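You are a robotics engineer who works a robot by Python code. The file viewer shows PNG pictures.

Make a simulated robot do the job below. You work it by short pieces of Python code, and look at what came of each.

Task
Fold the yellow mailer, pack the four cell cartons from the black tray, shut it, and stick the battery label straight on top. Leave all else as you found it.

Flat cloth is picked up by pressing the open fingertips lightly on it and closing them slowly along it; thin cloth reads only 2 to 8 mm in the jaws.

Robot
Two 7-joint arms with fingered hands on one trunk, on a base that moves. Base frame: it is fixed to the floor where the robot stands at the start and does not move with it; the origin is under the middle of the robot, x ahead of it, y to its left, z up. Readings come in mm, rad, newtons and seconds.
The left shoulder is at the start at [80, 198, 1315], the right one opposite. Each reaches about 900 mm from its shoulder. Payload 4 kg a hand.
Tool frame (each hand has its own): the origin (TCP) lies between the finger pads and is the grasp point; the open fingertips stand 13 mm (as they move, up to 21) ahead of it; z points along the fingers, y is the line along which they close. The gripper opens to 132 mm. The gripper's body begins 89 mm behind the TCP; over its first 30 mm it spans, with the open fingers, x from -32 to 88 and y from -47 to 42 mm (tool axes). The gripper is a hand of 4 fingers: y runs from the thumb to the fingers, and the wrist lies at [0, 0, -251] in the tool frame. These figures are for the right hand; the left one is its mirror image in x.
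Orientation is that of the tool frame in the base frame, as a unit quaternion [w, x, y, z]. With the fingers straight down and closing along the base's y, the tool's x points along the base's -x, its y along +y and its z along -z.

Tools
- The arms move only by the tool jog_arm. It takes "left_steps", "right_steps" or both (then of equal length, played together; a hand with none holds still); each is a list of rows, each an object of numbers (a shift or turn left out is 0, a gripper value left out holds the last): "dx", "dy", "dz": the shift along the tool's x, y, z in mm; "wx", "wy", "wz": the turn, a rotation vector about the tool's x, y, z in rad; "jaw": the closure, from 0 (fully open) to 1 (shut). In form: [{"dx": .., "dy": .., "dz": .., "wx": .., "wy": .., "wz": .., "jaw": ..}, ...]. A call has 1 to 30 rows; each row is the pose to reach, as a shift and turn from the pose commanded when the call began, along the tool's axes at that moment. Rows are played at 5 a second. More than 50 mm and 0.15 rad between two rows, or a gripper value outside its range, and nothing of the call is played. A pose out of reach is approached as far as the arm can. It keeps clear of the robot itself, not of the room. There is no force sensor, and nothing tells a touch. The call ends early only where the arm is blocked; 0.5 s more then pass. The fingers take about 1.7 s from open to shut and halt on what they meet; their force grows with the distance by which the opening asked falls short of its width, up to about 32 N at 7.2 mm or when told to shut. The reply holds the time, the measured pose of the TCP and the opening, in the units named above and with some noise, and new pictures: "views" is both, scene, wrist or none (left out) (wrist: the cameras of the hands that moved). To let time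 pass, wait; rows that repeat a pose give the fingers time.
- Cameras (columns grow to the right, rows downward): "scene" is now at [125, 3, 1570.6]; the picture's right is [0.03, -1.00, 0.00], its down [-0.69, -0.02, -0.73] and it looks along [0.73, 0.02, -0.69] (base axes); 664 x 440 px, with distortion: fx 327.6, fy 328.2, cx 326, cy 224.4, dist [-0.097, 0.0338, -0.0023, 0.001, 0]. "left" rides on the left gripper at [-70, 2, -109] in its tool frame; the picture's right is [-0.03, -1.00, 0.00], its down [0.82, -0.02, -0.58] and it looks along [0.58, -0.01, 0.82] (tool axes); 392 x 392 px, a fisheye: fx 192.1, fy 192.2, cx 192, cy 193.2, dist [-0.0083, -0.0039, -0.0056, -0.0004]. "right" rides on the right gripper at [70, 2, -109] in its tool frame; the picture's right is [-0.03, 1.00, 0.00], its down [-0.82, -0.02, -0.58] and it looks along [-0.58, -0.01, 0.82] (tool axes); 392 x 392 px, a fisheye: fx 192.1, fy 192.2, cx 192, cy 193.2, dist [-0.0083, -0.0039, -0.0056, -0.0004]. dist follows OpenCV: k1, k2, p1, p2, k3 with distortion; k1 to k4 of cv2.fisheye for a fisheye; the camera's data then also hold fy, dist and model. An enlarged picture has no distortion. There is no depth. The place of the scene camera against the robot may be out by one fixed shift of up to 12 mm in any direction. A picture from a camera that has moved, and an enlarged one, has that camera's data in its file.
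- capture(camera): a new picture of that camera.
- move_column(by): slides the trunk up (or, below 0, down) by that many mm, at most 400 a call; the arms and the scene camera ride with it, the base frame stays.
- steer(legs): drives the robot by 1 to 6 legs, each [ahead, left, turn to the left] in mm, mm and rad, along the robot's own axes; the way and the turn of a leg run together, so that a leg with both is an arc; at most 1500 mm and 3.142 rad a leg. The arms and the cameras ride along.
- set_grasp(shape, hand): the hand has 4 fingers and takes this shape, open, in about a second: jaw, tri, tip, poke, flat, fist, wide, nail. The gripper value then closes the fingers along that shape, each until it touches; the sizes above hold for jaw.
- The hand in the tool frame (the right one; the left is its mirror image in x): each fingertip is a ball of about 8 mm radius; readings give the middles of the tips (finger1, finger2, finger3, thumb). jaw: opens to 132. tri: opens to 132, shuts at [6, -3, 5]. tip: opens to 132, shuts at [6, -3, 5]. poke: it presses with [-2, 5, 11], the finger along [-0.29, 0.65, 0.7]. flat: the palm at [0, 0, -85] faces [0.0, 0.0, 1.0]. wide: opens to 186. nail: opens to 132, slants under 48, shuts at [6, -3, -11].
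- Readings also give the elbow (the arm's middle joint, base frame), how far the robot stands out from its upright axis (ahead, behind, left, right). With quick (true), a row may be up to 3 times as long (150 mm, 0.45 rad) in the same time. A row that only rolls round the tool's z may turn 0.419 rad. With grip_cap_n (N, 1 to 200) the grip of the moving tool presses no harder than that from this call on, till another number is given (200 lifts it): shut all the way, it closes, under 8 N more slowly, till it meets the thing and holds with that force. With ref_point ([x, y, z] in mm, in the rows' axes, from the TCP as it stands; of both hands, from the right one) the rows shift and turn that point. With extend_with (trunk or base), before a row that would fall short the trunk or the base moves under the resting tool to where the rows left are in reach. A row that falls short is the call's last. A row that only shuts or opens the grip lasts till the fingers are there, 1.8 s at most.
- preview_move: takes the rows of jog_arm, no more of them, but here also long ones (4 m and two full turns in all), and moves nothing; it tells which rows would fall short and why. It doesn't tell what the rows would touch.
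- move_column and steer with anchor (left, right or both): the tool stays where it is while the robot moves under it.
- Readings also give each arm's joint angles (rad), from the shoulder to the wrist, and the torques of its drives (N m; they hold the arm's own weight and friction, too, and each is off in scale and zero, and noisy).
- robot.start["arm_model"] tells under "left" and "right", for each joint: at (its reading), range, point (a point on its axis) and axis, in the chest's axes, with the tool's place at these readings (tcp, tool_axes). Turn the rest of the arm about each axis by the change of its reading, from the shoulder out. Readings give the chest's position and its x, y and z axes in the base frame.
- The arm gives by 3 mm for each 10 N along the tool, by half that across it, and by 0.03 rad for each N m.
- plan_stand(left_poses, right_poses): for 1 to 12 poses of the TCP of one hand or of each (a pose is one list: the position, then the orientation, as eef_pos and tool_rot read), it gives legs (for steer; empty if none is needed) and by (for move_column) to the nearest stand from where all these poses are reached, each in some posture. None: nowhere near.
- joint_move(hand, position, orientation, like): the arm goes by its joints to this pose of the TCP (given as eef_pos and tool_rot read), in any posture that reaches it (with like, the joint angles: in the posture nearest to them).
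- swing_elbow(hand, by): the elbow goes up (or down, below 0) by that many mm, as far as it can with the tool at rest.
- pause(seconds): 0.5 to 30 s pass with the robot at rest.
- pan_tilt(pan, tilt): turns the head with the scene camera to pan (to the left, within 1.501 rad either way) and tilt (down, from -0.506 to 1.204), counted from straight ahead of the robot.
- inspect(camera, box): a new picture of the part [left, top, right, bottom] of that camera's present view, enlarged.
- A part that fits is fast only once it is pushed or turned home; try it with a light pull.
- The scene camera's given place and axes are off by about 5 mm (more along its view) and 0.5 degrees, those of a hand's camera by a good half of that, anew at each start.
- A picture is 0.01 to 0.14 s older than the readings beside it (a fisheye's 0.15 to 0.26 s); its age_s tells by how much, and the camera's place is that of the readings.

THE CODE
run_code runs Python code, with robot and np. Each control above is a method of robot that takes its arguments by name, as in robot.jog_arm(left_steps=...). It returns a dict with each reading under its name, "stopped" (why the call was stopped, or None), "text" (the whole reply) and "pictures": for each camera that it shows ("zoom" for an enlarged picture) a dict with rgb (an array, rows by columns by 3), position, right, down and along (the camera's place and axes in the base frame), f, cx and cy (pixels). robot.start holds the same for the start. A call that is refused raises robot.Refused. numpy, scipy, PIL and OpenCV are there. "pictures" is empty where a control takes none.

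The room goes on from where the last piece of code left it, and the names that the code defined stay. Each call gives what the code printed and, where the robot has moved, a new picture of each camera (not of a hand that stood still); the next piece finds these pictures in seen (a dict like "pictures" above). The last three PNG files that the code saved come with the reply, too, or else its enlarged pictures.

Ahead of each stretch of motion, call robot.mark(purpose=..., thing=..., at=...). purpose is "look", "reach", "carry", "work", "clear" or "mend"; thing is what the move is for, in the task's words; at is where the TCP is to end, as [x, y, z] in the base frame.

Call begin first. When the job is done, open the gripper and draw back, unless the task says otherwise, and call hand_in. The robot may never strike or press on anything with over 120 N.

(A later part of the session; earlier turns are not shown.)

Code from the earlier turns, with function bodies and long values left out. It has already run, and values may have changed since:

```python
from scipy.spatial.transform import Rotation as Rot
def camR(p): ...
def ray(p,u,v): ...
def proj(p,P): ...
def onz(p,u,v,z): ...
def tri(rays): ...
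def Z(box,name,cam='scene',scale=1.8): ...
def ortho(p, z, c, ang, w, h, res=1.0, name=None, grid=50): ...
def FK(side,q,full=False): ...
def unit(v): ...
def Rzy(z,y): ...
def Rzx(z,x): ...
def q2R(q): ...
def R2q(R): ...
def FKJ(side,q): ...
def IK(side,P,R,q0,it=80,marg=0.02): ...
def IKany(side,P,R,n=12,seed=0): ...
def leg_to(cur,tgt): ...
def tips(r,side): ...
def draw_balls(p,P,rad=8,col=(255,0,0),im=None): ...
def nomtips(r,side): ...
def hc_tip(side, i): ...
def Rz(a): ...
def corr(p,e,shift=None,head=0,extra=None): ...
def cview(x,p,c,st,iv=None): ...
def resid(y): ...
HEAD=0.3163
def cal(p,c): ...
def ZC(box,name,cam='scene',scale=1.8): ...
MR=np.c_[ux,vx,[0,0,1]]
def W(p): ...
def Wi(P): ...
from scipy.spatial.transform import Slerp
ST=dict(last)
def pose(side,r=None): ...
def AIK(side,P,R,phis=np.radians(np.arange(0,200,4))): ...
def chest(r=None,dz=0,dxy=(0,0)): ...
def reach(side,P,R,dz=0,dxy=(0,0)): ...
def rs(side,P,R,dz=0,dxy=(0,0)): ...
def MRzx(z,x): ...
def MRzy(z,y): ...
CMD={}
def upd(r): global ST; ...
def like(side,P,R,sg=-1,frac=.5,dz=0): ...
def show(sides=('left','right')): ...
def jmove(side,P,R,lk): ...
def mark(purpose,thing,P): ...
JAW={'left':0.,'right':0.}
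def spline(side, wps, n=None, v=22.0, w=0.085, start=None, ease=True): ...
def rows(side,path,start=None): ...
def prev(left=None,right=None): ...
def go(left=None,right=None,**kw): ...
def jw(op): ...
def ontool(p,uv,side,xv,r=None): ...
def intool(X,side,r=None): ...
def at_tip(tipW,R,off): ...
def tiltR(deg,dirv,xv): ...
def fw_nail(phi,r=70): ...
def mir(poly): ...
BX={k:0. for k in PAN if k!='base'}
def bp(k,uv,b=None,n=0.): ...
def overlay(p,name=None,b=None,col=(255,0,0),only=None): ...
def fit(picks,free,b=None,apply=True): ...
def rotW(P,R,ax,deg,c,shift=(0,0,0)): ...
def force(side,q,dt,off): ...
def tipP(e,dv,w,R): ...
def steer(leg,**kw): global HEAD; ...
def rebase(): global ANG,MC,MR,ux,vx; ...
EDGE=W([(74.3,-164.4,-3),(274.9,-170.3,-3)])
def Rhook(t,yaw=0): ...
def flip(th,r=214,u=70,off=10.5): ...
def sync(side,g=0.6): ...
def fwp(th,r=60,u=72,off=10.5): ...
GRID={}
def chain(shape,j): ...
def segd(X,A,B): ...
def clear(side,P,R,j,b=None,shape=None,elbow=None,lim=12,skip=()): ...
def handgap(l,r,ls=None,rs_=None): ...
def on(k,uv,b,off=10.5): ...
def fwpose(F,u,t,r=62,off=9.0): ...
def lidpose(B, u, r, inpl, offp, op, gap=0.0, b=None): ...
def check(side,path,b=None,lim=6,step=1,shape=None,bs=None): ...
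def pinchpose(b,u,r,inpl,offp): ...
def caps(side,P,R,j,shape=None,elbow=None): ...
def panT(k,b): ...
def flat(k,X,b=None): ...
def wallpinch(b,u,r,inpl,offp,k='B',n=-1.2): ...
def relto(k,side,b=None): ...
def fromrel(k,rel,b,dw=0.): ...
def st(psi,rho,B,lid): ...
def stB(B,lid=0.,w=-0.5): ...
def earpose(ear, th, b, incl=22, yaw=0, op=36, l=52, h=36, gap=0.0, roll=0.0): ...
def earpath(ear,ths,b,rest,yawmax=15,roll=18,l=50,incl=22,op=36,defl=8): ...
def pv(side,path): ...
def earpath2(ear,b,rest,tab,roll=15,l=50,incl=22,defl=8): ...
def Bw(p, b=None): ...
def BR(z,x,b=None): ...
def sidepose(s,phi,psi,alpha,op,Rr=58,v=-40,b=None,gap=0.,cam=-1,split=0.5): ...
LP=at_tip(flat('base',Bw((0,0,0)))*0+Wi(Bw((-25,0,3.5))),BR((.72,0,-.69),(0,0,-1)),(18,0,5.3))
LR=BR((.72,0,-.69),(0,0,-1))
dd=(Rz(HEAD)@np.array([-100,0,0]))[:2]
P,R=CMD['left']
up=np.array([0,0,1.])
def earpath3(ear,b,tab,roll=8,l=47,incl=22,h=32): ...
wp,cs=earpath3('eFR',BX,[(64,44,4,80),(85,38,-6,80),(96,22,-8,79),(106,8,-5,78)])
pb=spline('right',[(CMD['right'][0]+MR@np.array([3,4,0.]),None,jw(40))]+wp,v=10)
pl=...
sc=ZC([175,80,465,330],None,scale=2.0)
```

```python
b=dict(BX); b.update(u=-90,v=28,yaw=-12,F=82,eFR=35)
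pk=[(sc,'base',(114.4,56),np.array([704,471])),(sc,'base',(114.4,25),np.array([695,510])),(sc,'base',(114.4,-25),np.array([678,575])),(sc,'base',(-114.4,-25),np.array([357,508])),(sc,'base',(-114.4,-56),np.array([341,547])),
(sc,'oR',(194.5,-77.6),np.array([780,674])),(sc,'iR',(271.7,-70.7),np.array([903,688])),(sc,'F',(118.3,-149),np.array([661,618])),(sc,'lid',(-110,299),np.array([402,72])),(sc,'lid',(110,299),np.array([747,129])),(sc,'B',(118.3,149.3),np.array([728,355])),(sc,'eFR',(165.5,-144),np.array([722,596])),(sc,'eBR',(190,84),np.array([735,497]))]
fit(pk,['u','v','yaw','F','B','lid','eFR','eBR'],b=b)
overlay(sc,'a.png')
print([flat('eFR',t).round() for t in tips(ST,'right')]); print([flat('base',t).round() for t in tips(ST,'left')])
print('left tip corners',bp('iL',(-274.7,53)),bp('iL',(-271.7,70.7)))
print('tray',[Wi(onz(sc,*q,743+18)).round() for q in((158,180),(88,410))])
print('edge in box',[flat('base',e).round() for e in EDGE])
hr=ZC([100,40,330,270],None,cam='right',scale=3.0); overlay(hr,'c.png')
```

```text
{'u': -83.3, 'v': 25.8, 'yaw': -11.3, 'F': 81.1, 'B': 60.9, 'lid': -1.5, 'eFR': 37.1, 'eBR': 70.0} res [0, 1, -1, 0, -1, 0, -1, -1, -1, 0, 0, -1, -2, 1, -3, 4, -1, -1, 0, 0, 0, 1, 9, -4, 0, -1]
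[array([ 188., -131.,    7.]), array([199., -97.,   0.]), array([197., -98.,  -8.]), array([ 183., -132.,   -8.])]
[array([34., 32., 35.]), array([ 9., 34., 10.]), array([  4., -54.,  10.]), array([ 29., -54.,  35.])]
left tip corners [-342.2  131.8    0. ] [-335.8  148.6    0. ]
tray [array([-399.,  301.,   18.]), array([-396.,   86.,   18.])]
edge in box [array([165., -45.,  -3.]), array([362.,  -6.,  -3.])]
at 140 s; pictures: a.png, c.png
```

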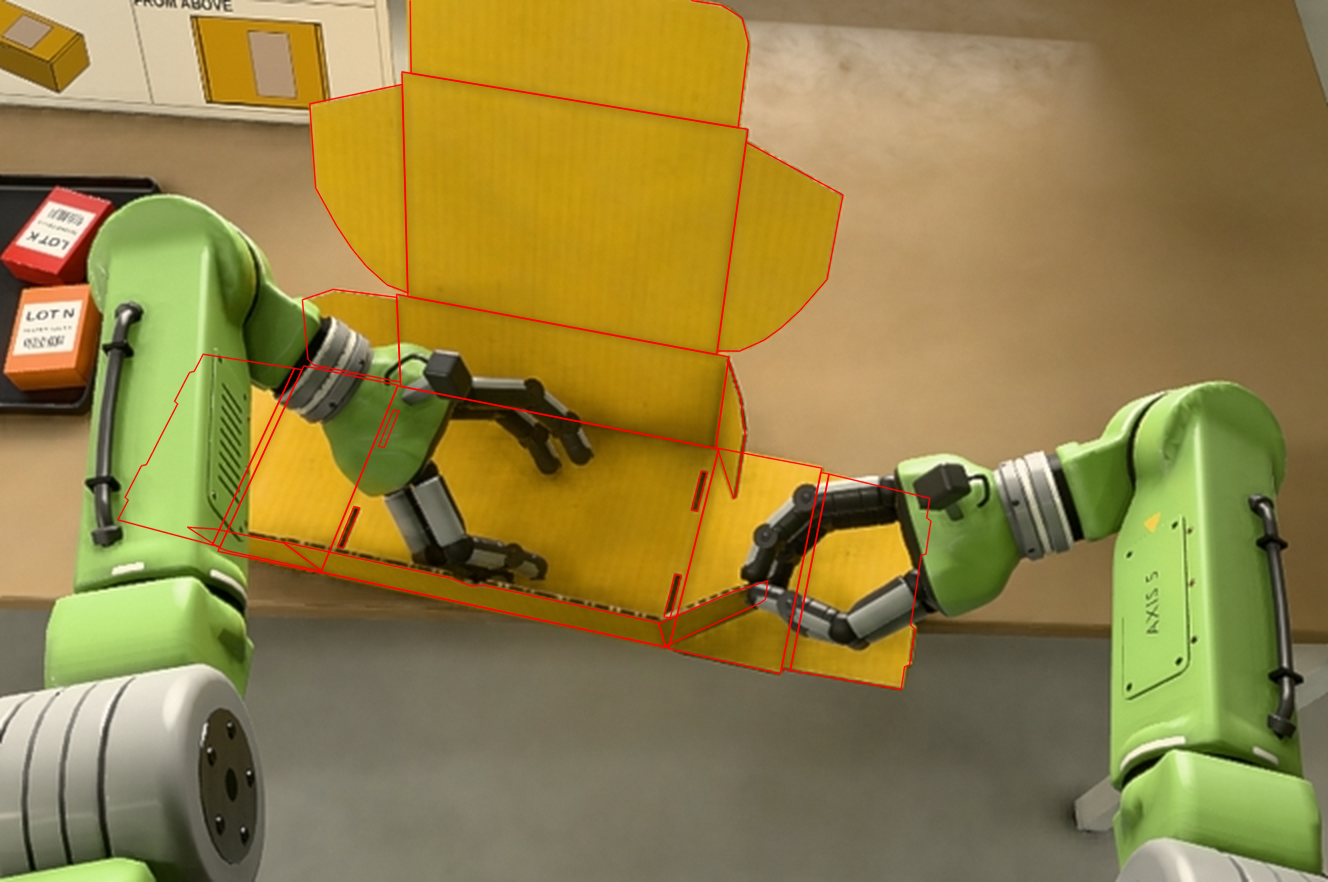

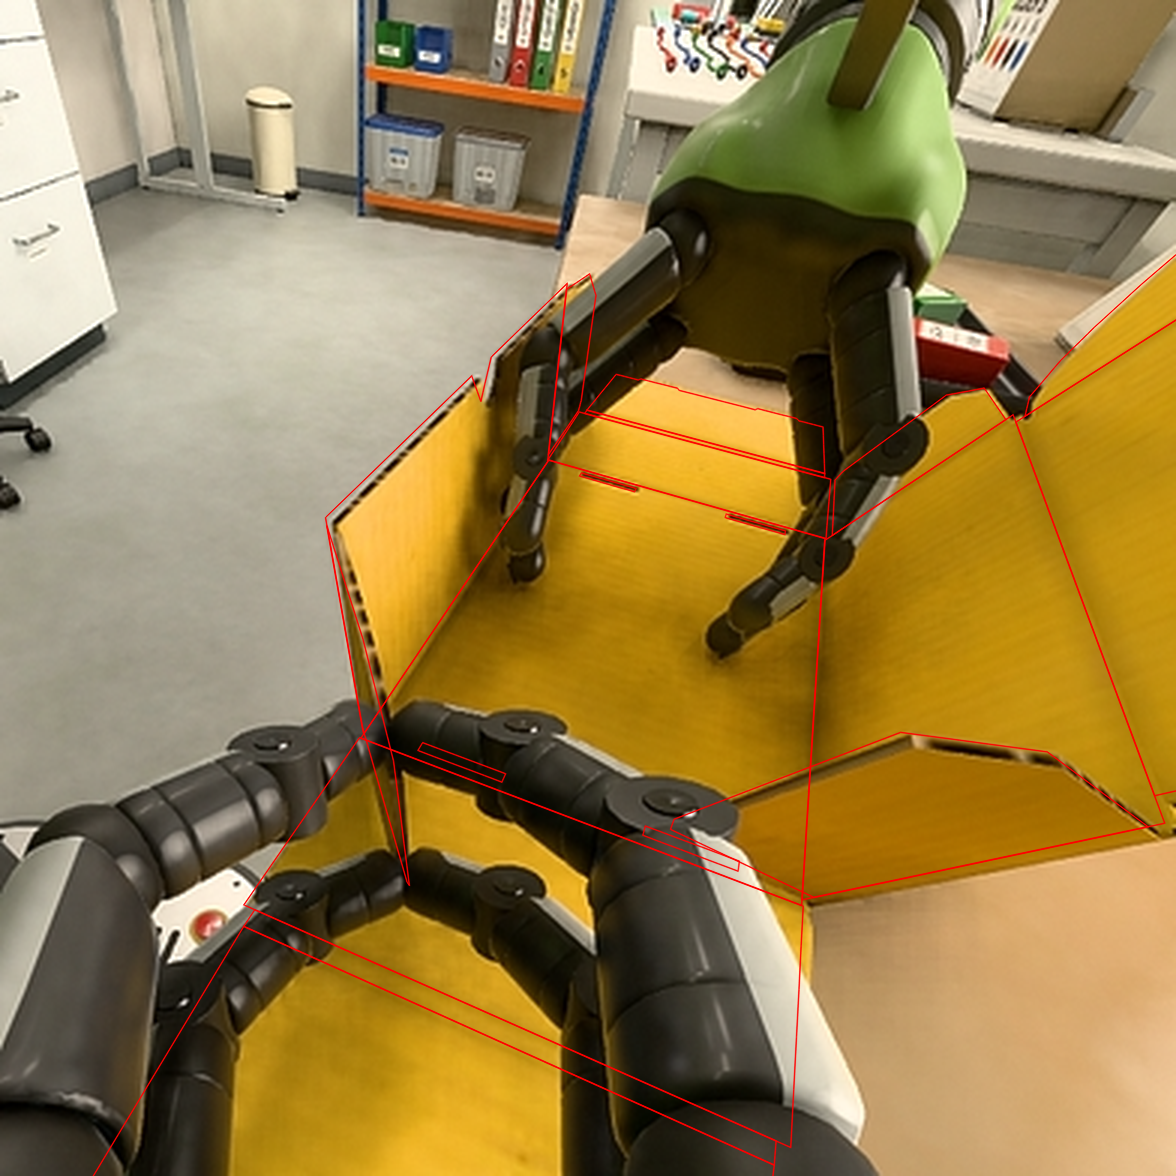

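```python
wp,cs=earpath3('eFR',BX,[(36,46,12,80),(60,46,4,82),(85,40,-6,82),(97,28,-8,81)])
pb=spline('right',[(CMD['right'][0]+MR@np.array([1,5,0.]),None,jw(42))],n=3)
pb=pb+spline('right',wp,v=10,start=pb[-1]); print(len(pb),pv('right',pb))
for p,c in zip(wp,cs): print(flat('base',p[0]).round(),clear('right',*p,b=c,lim=8))
mark('work','front-right ear of the mailer',wp[-1][0]); go(right=pb); show()
sc=ZC([175,80,465,330],None,scale=2.0); overlay(sc,'a.png',cs[-1])
```

```text
11 every row is in reach
[160. -34.  41.] {'eFR:tip-': -1}
[156. -17.  42.] {'eFR:tip-': -1, 'eBR:tip+': 5}
[145.  -9.  44.] {'eFR:tip-': -1, 'eBR:tip+': -1, 'eBR:mid+': 3}
[135. -12.  44.] {'eFR:tip-': -1, 'eBR:tip+': 0, 'eBR:mid+': 2}
STOPPED: stopped in row 8 (right hand): the arm was blocked; the commanded pose is now the measured one
time_s: 141.8
left_eef_pos: [678.6, -383.2, 769.5]
left_tool_rot: [0.278, 0.643, 0.659, -0.273]
left_gripper_width: 70.6
left_shape: jaw
left_fingertips: [[-17.6, 42.5, 5.0], [18.0, 43.4, 5.0], [18.1, -42.5, 5.1], [-18.0, -43.0, 4.8]]
left_joint angles: [0.18, -0.271, 1.299, 0.489, 1.62, -2.37, 0.51]
left_joint torques: [0.19, 9.75, 16.48, 5.3, 0.35, 0.36, -0.05]
left_elbow: [406.6, -348.1, 998.6]
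right_eef_pos: [670.6, -529.0, 782.1]
right_tool_rot: [-0.423, 0.449, 0.697, 0.365]
right_gripper_width: 46.6
right_shape: jaw
right_fingertips: [[18.6, 31.5, 5.3], [-18.2, 31.1, 5.0], [-17.8, -31.8, 5.2], [19.3, -31.9, 4.9]]
right_joint angles: [0.236, -0.691, 1.272, 0.815, 1.864, -2.091, 0.33]
right_joint torques: [1.0, 5.31, 8.56, 5.18, 1.07, 0.3, 0.12]
right_elbow: [441.9, -777.0, 966.3]
right joints allow a turn about the tool's z of: [0.175, -3.665]
trunk travel left (down, up): [-626.0, 214.0]
robot x, y, heading: [289.8, -614.4, 0.318]
stands out: [558.0, 275.0, 329.0, 321.0]
chest position: [291.3, -615.3, 1216.8]
chest axes: [[0.9504, 0.3109, -0.0018], [-0.3109, 0.9504, 0.0001], [0.0017, 0.0005, 1.0]]
head pan, tilt: [-0.002, 1.1]
stopped in row 8 (right hand): the arm was blocked; the commanded pose is now the measured one
Traceback (most recent call last):
  File "code94", line 6, in <module>
    mark('work','front-right ear of the mailer',wp[-1][0]); go(right=pb); show()
                                                            ~~^^^^^^^^^^
  File "code18", line 42, in go
    raise RuntimeError('stopped')
RuntimeError: stopped
at 142 s; pictures: scene, right
```

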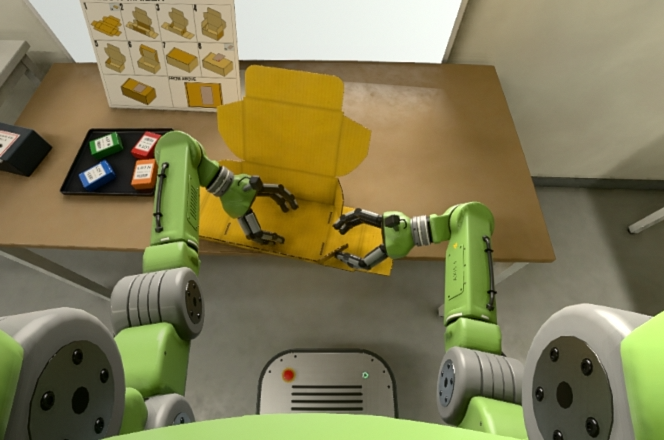

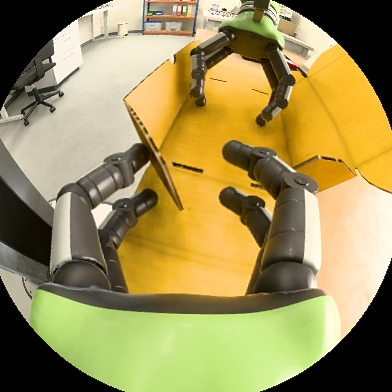

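```python
show()
for i,p in enumerate(pb): print(i+1,flat('base',p[0]).round(1),(Rot.from_matrix(p[1].T@pose('right')[1]).as_rotvec()).round(3),np.linalg.norm(p[0]-pose('right')[0]).round(1))
print(flat('base',pose('right')[0]))
c=dict(BX);c['eFR']=45
print(clear('right',*pose('right'),jw(46),b=c,elbow=np.array(ST['right_elbow']),lim=30))
sc=ZC([175,80,465,330],None,scale=2.0); overlay(sc,'a.png',c)
z=ZC([350,160,664,440],'b.png',scale=1.6)
```

```text
left tcp [-70.3  13.4  26.5] err [-1.   1.   6.3] rot [-1.  6. -8.] open 70.6 q [0.18, -0.27, 1.3, 0.49, 1.62, -2.37, 0.51] tq [0.19, 9.75, 16.48, 5.3, 0.35, 0.36, -0.05]
   tips [[-44.0, 50.3, 35.6], [-67.8, 57.6, 10.0], [-90.0, -25.4, 10.1], [-66.0, -32.3, 36.2]]
right tcp [ 67.3 -35.4  39.1] err [0. 0. 0.] rot [-0.  0.  0.] open 46.6 q [0.24, -0.69, 1.27, 0.82, 1.86, -2.09, 0.33] tq [1.0, 5.31, 8.56, 5.18, 1.07, 0.3, 0.12]
   tips [[53.8, -6.8, 58.2], [67.8, -2.0, 24.5], [70.8, -64.4, 16.7], [57.3, -69.6, 50.9]]
1 [178.7 -38.5  45.9] [-0.2 -0.   0. ] 21.7
2 [178.7 -36.5  45.9] [-0.2 -0.   0. ] 21.1
3 [178.7 -35.   45.9] [-0.2 -0.   0. ] 20.7
4 [170.6 -35.9  43.2] [-0.1 -0.   0. ] 12.9
5 [162.5 -35.2  41. ] [-0.1 -0.   0. ] 5.9
6 [159.1 -30.5  40.8] [ 0.  0. -0.] 1.8
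7 [156.3 -19.3  42. ] [ 0.1  0.  -0. ] 11.9
8 [152.8 -12.6  42.8] [ 0.2  0.  -0.1] 19.4
9 [147.3  -8.9  43.4] [ 0.2  0.  -0.1] 25.2
10 [141.6  -9.6  43.8] [ 0.3  0.  -0.1] 27.9
11 [135.2 -12.5  44. ] [ 0.3  0.  -0.1] 30.8
[159.7 -30.4  39.1]
{'eFR:tip-': 3, 'eFR:mid-': 18, 'eBR:tip+': 14, 'eBR:mid+': 15, 'oR:tip-': 9, 'oR:mid-': 13, 'sR:tip-': 15, 'sR:mid-': 13, 'iR:tip-': 18, 'iR:mid-': 15, 'table:tip-': 15}
at 142 s; pictures: a.png, b.png
```

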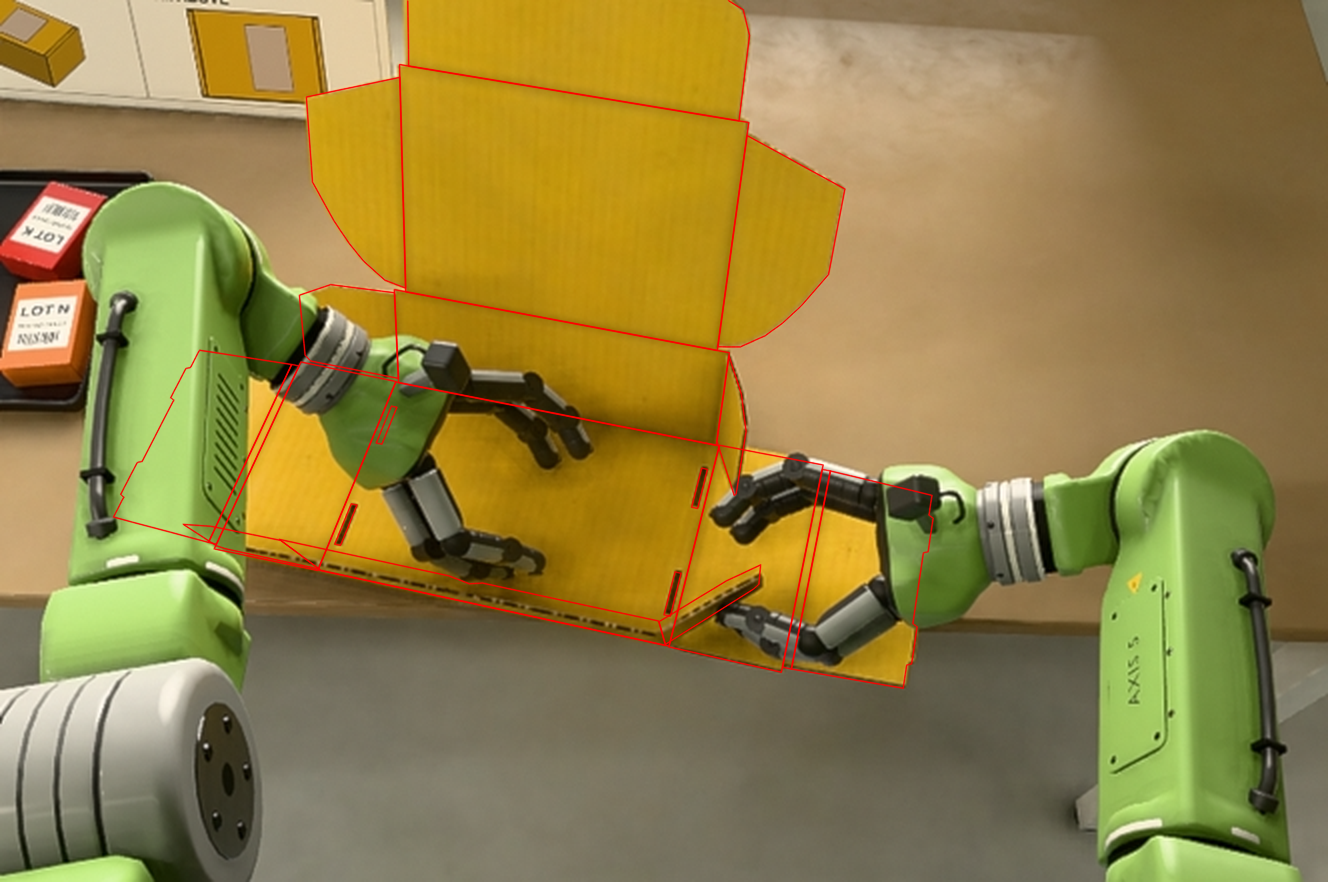

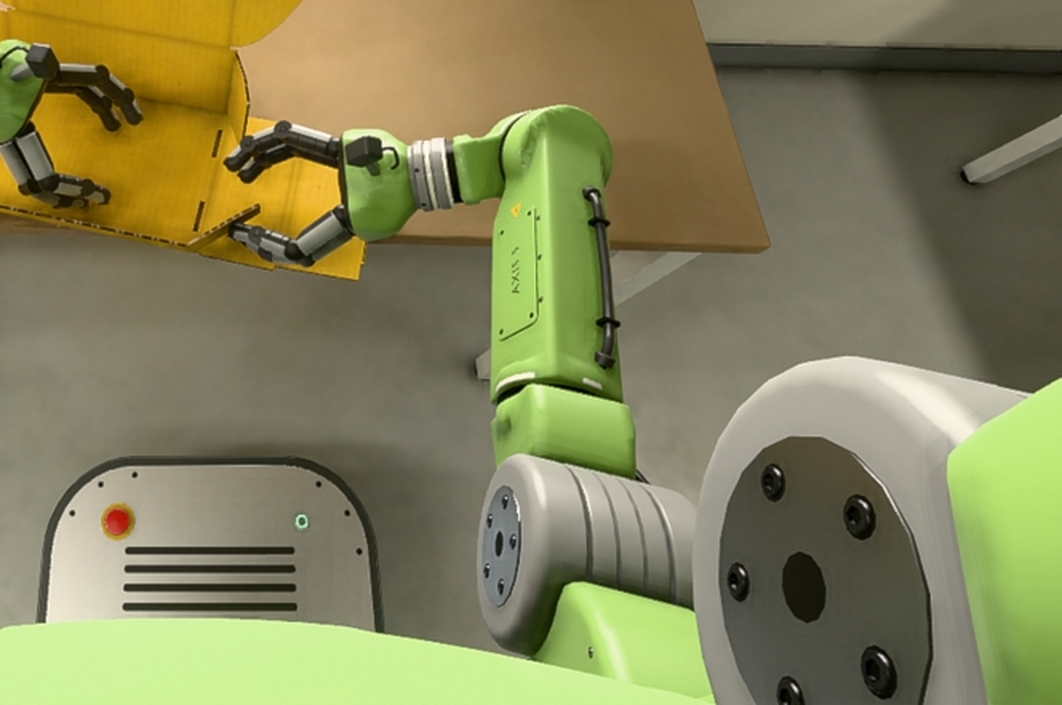

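```python
mark('mend','front-right ear of the mailer',pose('right')[0])
r=steer([-90,0,0],anchor='both')
for s in CMD: CMD[s]=pose(s)
show(); print(r['text'][-600:])
sc=ZC([175,60,465,300],None,scale=2.0); overlay(sc,'a.png',c)
```

```text
stopped None base [203.0, -642.5, 0.307] 0.3146 [  44.5 -516.  -743. ]
left tcp [-68.5  14.7  27. ] err [0. 0. 0.] rot [-0. -0.  0.] open 71.5 q [0.15, 0.25, 0.9, 0.3, 1.54, -2.25, 0.41] tq [0.24, 13.73, 16.33, 5.21, 0.12, 0.18, -0.01]
   tips [[-42.2, 51.7, 36.0], [-66.9, 58.1, 9.4], [-88.2, -26.9, 10.5], [-64.2, -30.9, 36.8]]
right tcp [ 69.3 -35.4  39.1] err [0. 0. 0.] rot [-0.  0. -0.] open 45.5 q [0.18, -0.27, 1.09, 0.58, 1.84, -2.02, 0.31] tq [0.44, 9.47, 9.58, 5.38, 1.01, 0.45, 0.15]
   tips [[55.7, -6.9, 58.3], [69.7, -2.1, 24.6], [72.8, -64.4, 16.7], [59.3, -69.6, 50.7]]
t_gripper_width: 45.5
right_shape: jaw
right_fingertips: [[18.6, 31.5, 5.3], [-18.2, 31.1, 5.0], [-17.8, -31.8, 5.2], [19.1, -31.8, 4.9]]
right_joint angles: [0.183, -0.274, 1.091, 0.583, 1.836, -2.021, 0.314]
right_joint torques: [0.44, 9.47, 9.58, 5.38, 1.01, 0.45, 0.15]
right_elbow: [443.0, -792.4, 963.8]
trunk travel left (down, up): [-626.0, 214.0]
robot x, y, heading: [203.0, -642.5, 0.307]
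stands out: [646.0, 275.0, 330.0, 319.0]
chest position: [207.4, -642.8, 1216.4]
chest axes: [[0.9509, 0.3094, -0.0022], [-0.3094, 0.9509, 0.0001], [0.0021, 0.0006, 1.0]]
head pan, tilt: [-0.002, 1.1]
at 144 s; pictures: scene, a.png
```

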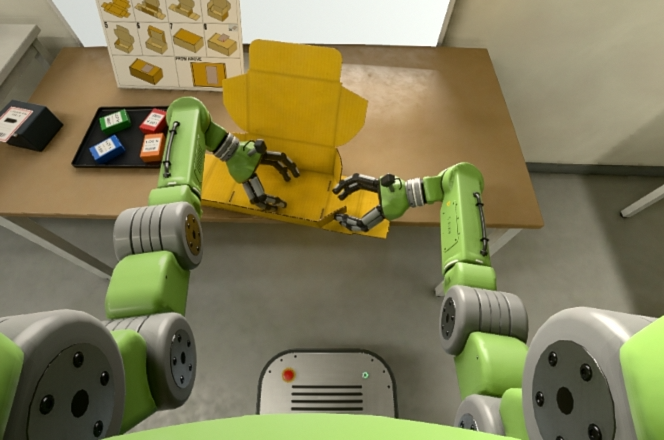

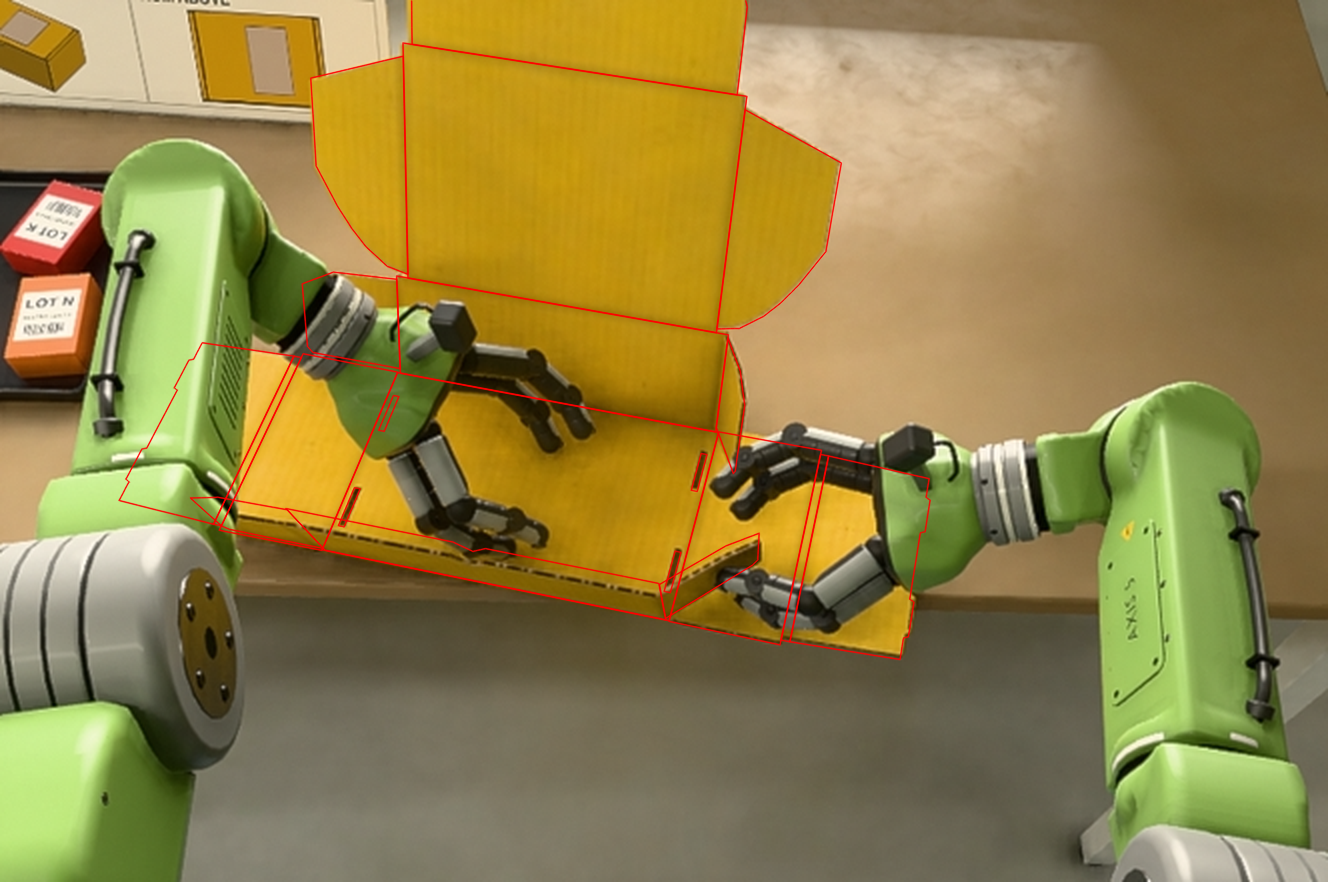

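```python
BX['F']=73; BX['eFR']=42
P,R=CMD['left']; LH=P-up*7.5
pl=spline('left',[(LH,R)],n=2)
wp,cs=earpath3('eFR',BX,[(60,44,2,77),(85,36,-7,79),(98,26,-8,79)])
pb=[(*CMD['right'],JAW['right'])]*1+spline('right',wp,v=10); print(len(pb),pv('right',pb))
for p,c in zip(wp,cs): print(flat('base',p[0]).round(),clear('right',*p,b=c,lim=8))
mark('work','front-right ear of the mailer',wp[-1][0]); go(left=pl,right=pb); show()
sc=ZC([175,60,465,300],None,scale=2.0); overlay(sc,'a.png',cs[-1])
```

```text
7 every row is in reach
[157. -22.  44.] {'eFR:tip-': -1}
[145. -13.  45.] {'eFR:tip-': -1, 'eBR:tip+': 2}
[134. -15.  45.] {'eFR:tip-': -1, 'eBR:tip+': 1, 'eBR:mid+': 1}
left tcp [-68.6  14.8  26.9] err [-0.1  0.1  7.4] rot [4. 0. 2.] open 71.6 q [0.15, 0.26, 0.88, 0.3, 1.53, -2.24, 0.4] tq [1.68, 8.75, 8.11, 2.13, -2.5, -0.69, -0.11]
   tips [[-42.3, 51.8, 36.1], [-67.1, 58.3, 9.5], [-88.2, -26.7, 10.3], [-64.2, -30.8, 36.5]]
right tcp [ 46.5 -14.2  47.4] err [1.2 0.8 2. ] rot [-2. -0. -1.] open 22.0 q [0.1, -0.55, 1.17, 0.83, 1.65, -1.52, 0.29] tq [-0.01, 7.31, 8.69, 5.24, 0.92, 0.24, 0.06]
   tips [[40.8, -1.7, 64.7], [54.2, -0.9, 30.6], [47.8, -26.9, 28.4], [31.8, -29.8, 60.4]]
at 147 s; pictures: scene, right, a.png
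```

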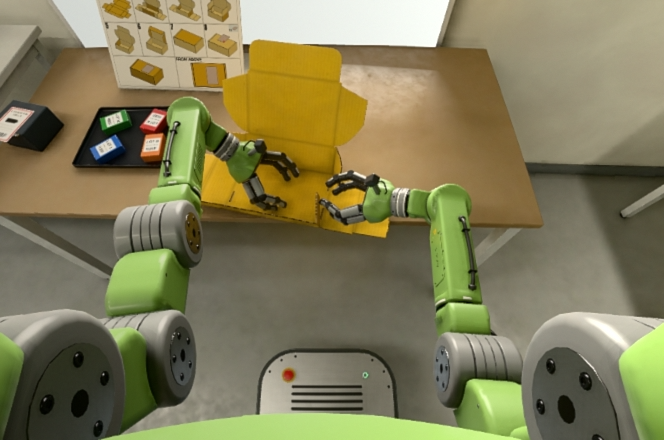

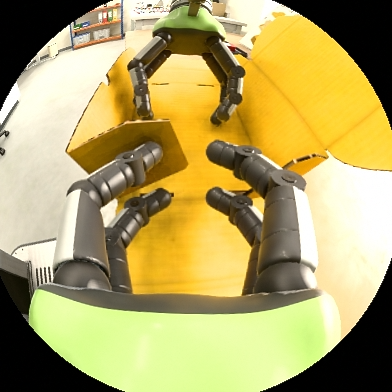

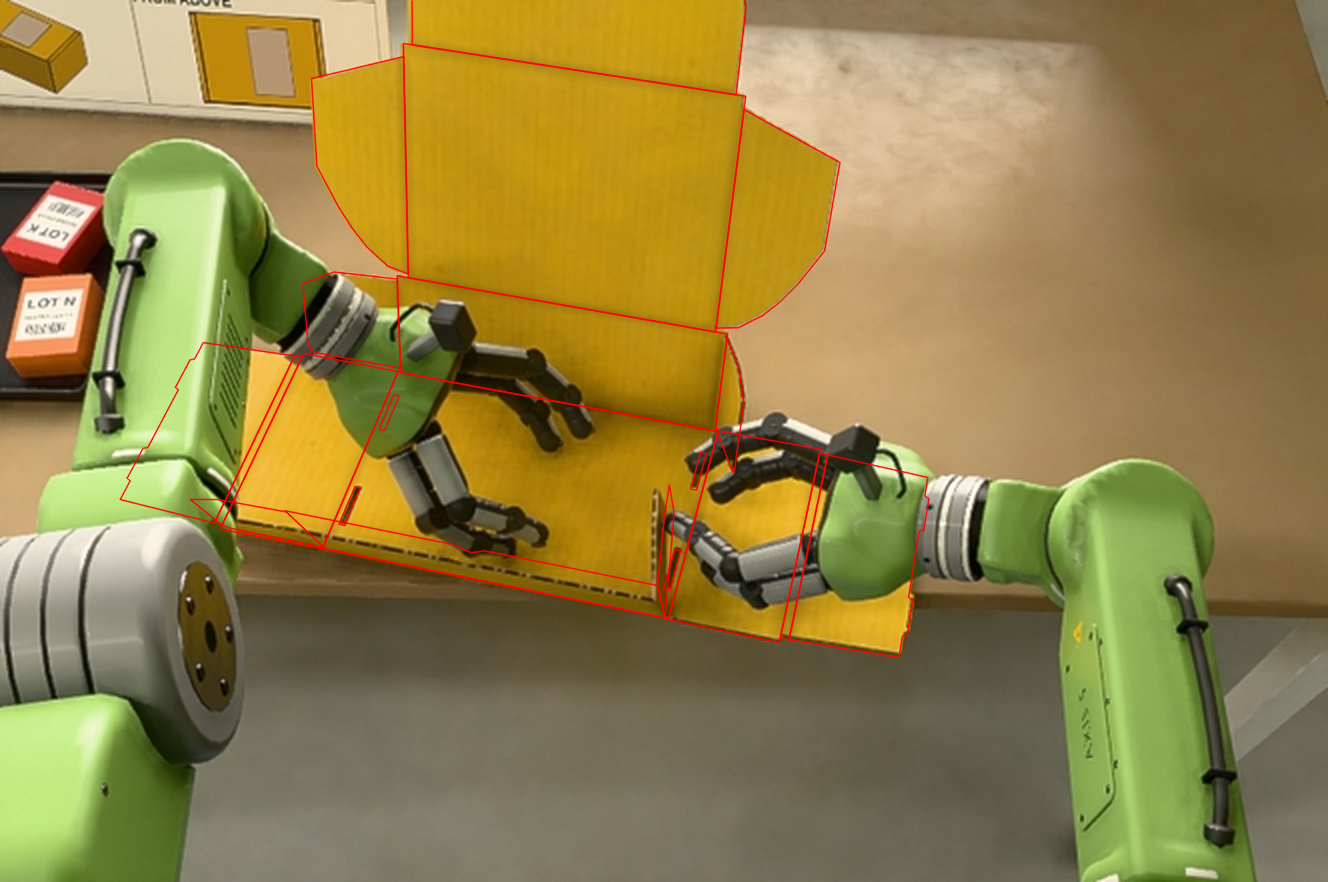

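```python
wp,cs=earpath3('eFR',BX,[(108,8,-5,72),(120,0,0,70),(131,0,5,68),(140,0,10,67)],h=30)
pb=spline('right',wp,v=9); print(len(pb),pv('right',pb))
for p,c in zip(wp,cs): print(flat('base',p[0]).round(),clear('right',*p,b=c,lim=8),handgap((*CMD['left'],JAW['left']),p))
mark('work','front-right ear of the mailer',wp[-1][0]); go(right=pb); show()
sc=ZC([175,60,465,300],None,scale=2.0); overlay(sc,'a.png',cs[-1])
```

```text
7 every row is in reach
[123. -27.  47.] {'eFR:tip-': -1, 'eFR:mid-': 8} (71, 'tip-', 'tip-')
[111. -34.  47.] {'eFR:tip-': -1, 'eFR:mid-': 5} (61, 'tip-', 'tip-')
[100. -39.  47.] {'eFR:tip-': -1, 'eFR:mid-': 4} (52, 'tip-', 'tip-')
[ 92. -44.  46.] {'eFR:tip-': -1, 'eFR:mid-': 3} (44, 'tip-', 'tip+')
left tcp [-68.8  14.5  26.8] err [-0.3 -0.2  7.3] rot [5. 2. 4.] open 71.5 q [0.15, 0.26, 0.88, 0.3, 1.53, -2.24, 0.4] tq [2.19, 9.3, 8.77, 2.7, -2.42, -0.35, -0.1]
   tips [[-42.6, 51.5, 36.0], [-66.1, 59.4, 10.1], [-88.3, -25.7, 10.6], [-64.3, -31.2, 36.3]]
right tcp [ -2.6 -36.5  45.9] err [-1.  -0.9  0.2] rot [ 4. -2. -4.] open 0.0 q [0.0, -0.32, 1.09, 0.66, 1.74, -1.77, 0.3] tq [0.27, 9.61, 8.98, 4.78, 0.94, 0.34, 0.07]
   tips [[-13.8, -34.2, 61.5], [-0.5, -29.1, 28.1], [-0.4, -38.7, 26.7], [-13.5, -44.3, 59.5]]
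at 149 s; pictures: scene, right, a.png
```

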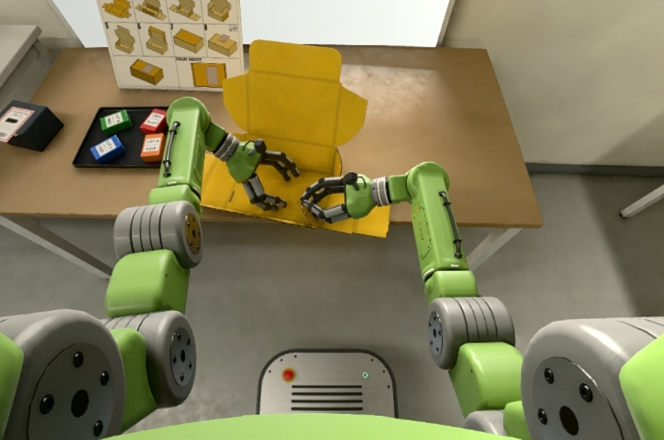

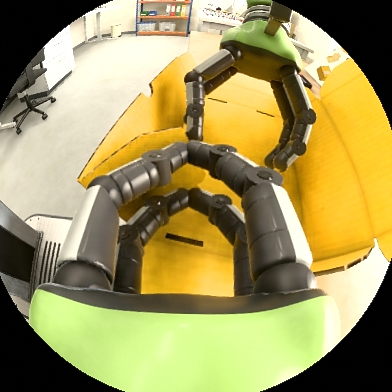

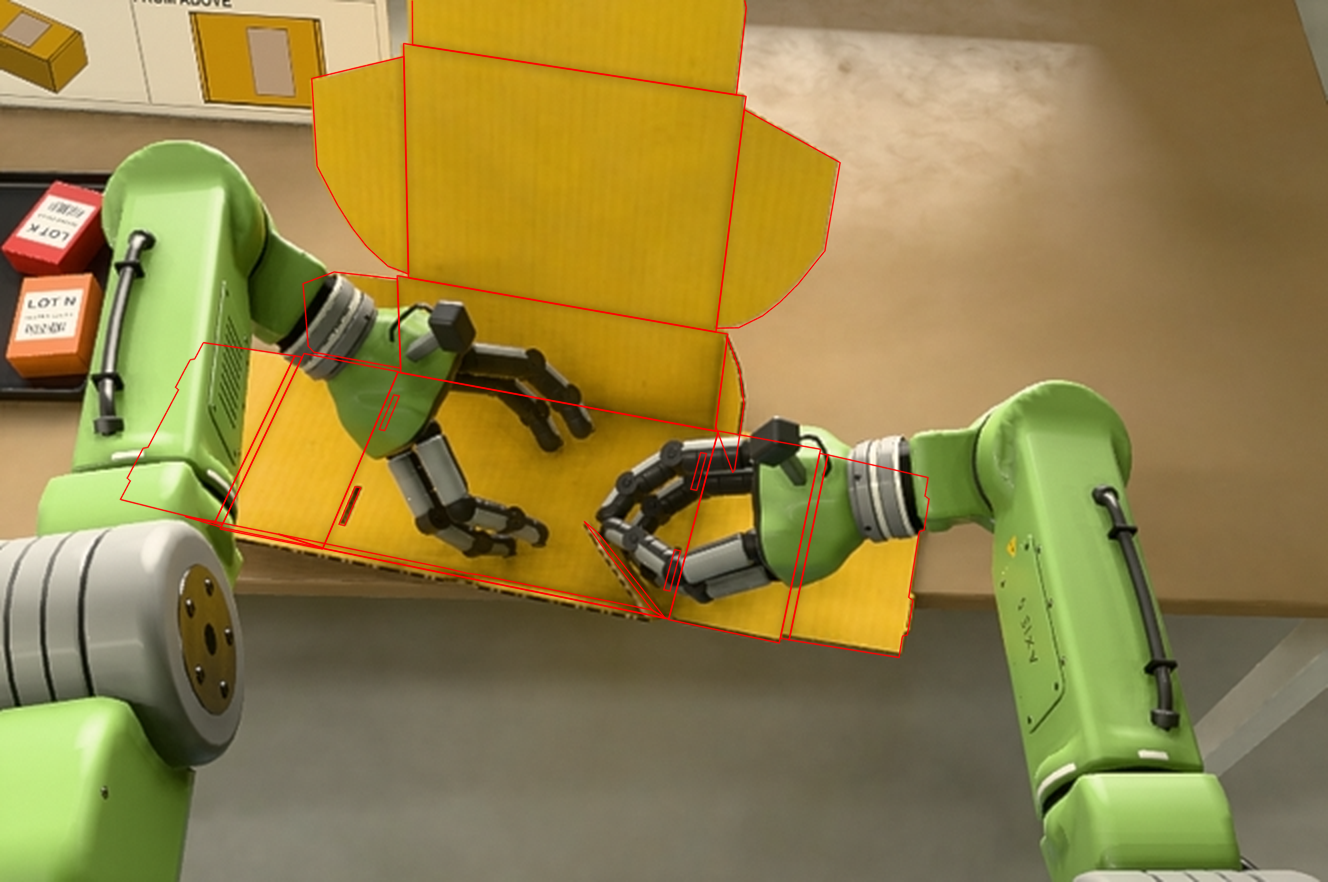

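```python
hr=ZC([60,70,260,270],None,cam='right',scale=3.0); c=dict(cs[-1]); c['F']=61; c['eFR']=138; overlay(hr,'c.png',c)
print([flat('eFR',t,c).round() for t in tips(ST,'right')])
```

```text
[array([ 185., -115.,  -17.]), array([170., -82., -18.]), array([162., -86., -12.]), array([ 177., -118.,  -11.])]
at 149 s; pictures: c.png
```

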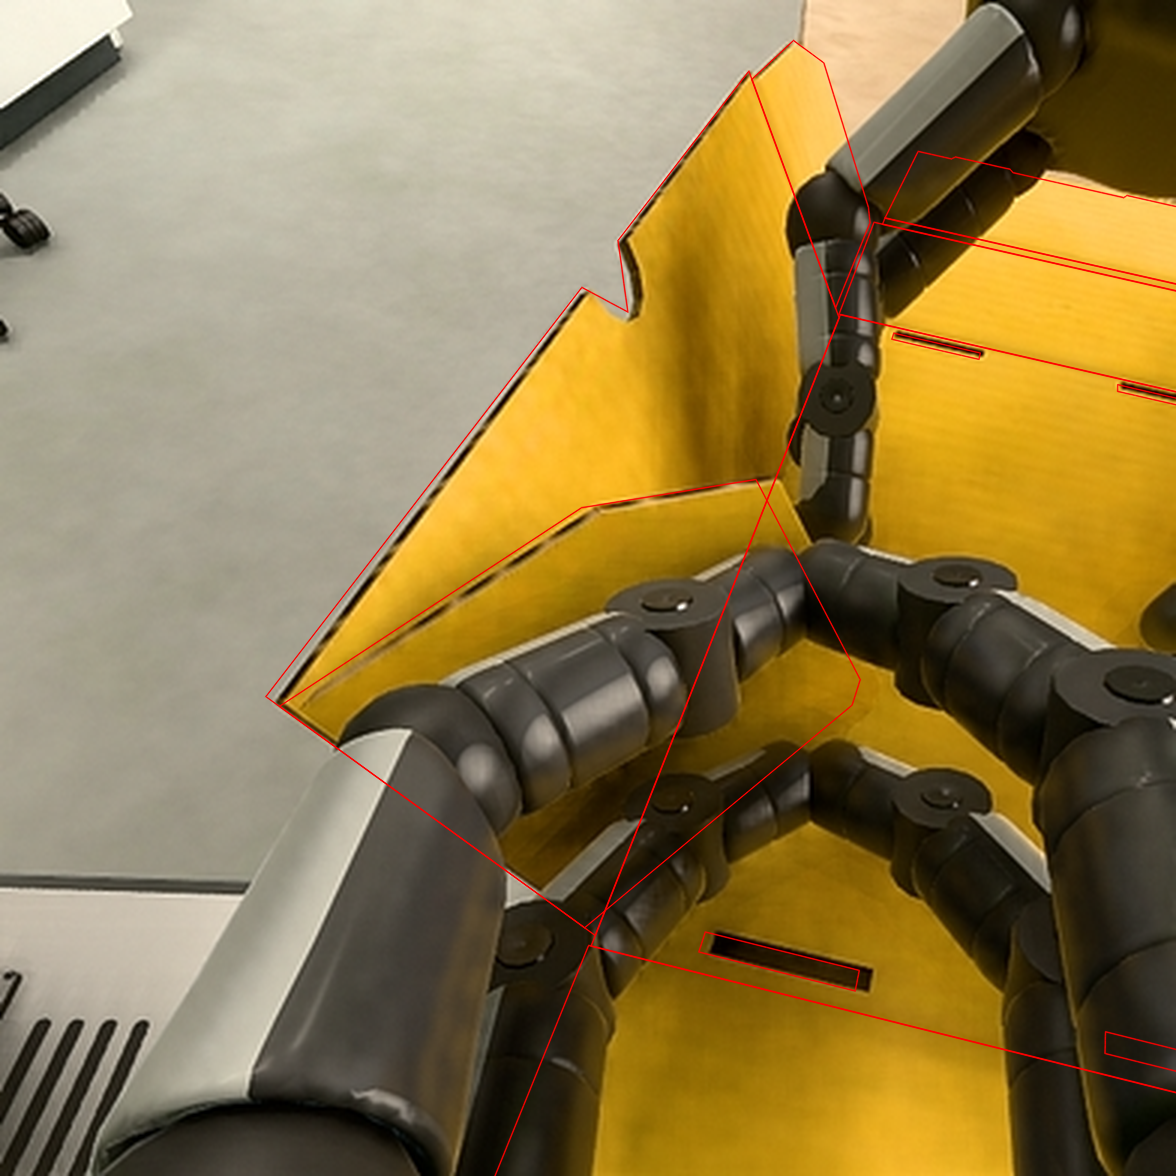

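```python
BX.update(F=72,eFR=70)
def sidepose(s,phi,psi,alpha,op,Rr=58,v=-40,b=None,gap=0.,cam=-1,split=0.5,yaw=0.):
    S='R' if s>0 else 'L'; side='right' if s>0 else 'left'
    c=dict(b or BX); c['o'+S]=phi; c['s'+S]=psi*split; c['i'+S]=psi*(1-split)
    a=np.radians(alpha); Q=Rz(np.radians(-yaw*s))
    R=BR(Q@(-s*np.cos(a),0,-np.sin(a)),Q@(0,cam*s,0),c)
    inn=MR@panT('base',c)[0]@Q@np.array([-s*np.sin(a),0,np.cos(a)])
    off=inn*(8+op/2)+R[:,2]*5.3
    Rk,t=panT('i'+S,c); n=MR@Rk[:,2]
    P=W(bp('i'+S,(s*(200.3+Rr-6),v),c,-9.7))-off
    for it in range(14):
        X=W(GRID['i'+S]@Rk.T+t); cs=[x for x in caps(side,P,R,jw(op)) if x[0][-1]==('+' if R[:,1]@inn>0 else '-')]
        d=min(segd(X,A,B).min()-r-1.2 for _,A,B,r in cs)
        if d>-0.7: break
        P=P+n*max(d,-3)
    return (P-n*gap,R,jw(op)),c
wp,cs=earpath3('eFR',BX,[(120,0,5,76),(96,0,2,82),(74,0,0,82)],h=30,l=52)
s0,c=sidepose(1,0,0,8,40,v=-66,gap=7,yaw=6)
print(flat('base',s0[0]).round(),clear('right',*s0))
R1=wp[-1][1]; Rh=Slerp([0,1],Rot.from_matrix([R1,s0[1]]))
pa=spline('right',wp+[(Bw((190,-42,58)),Rh(0.15).as_matrix(),jw(10)),(Bw((235,-95,48)),Rh(0.7).as_matrix(),jw(30)),(Bw((255,-120,-5)),s0[1],jw(40)),(s0[0]+MR@np.array([-6,-42,0.]),s0[1]),s0],v=24,w=0.11)
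print(len(pa)); check('right',pa[5:],lim=8); print(pv('right',pa))
```

```text
[261. -67. -61.] {'iR:tip+': 11, 'iR:mid+': 6}
24
   right 18 {'iR:mid+': 6}
every row is in reach
at 149 s; pictures: scene
```

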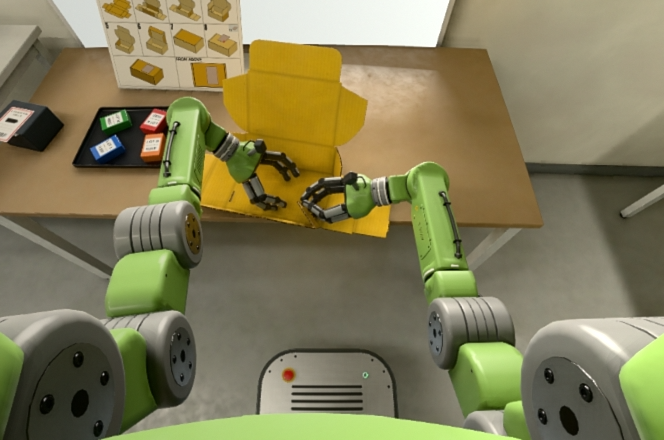

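```python
print(proj(sc,np.array([EDGE[0],EDGE[1]])).round())
print(clear('right',*s0,lim=25))
mark('reach','right side wall of the mailer',s0[0]); go(right=pa); show()
sc=ZC([175,60,505,320],None,scale=2.0); overlay(sc,'a.png')
```

```text
[[ 745.  593.]
 [1047.  600.]]
{'iR:tip+': 11, 'iR:mid+': 6, 'table:tip+': 12}
left tcp [-68.9  14.6  26.9] err [-0.4 -0.1  7.4] rot [4. 0. 2.] open 71.6 q [0.15, 0.26, 0.88, 0.3, 1.53, -2.24, 0.4] tq [1.49, 8.69, 9.09, 2.89, -2.36, -0.22, -0.16]
   tips [[-42.7, 51.6, 36.1], [-66.1, 59.5, 10.2], [-88.6, -25.6, 10.7], [-64.6, -31.0, 36.5]]
right tcp [158.7 -89.9 -59.6] err [-1.1  1.3  1.1] rot [-4.  4. -0.] open 39.6 q [0.56, -0.17, 0.53, 0.67, 2.04, -2.09, -1.43] tq [0.98, 6.94, 6.42, 3.92, 0.79, 0.09, 0.15]
   tips [[145.6, -104.1, -32.7], [155.9, -70.2, -33.1], [162.8, -72.5, -87.2], [152.6, -107.0, -87.6]]
at 155 s; pictures: scene, right, a.png
```

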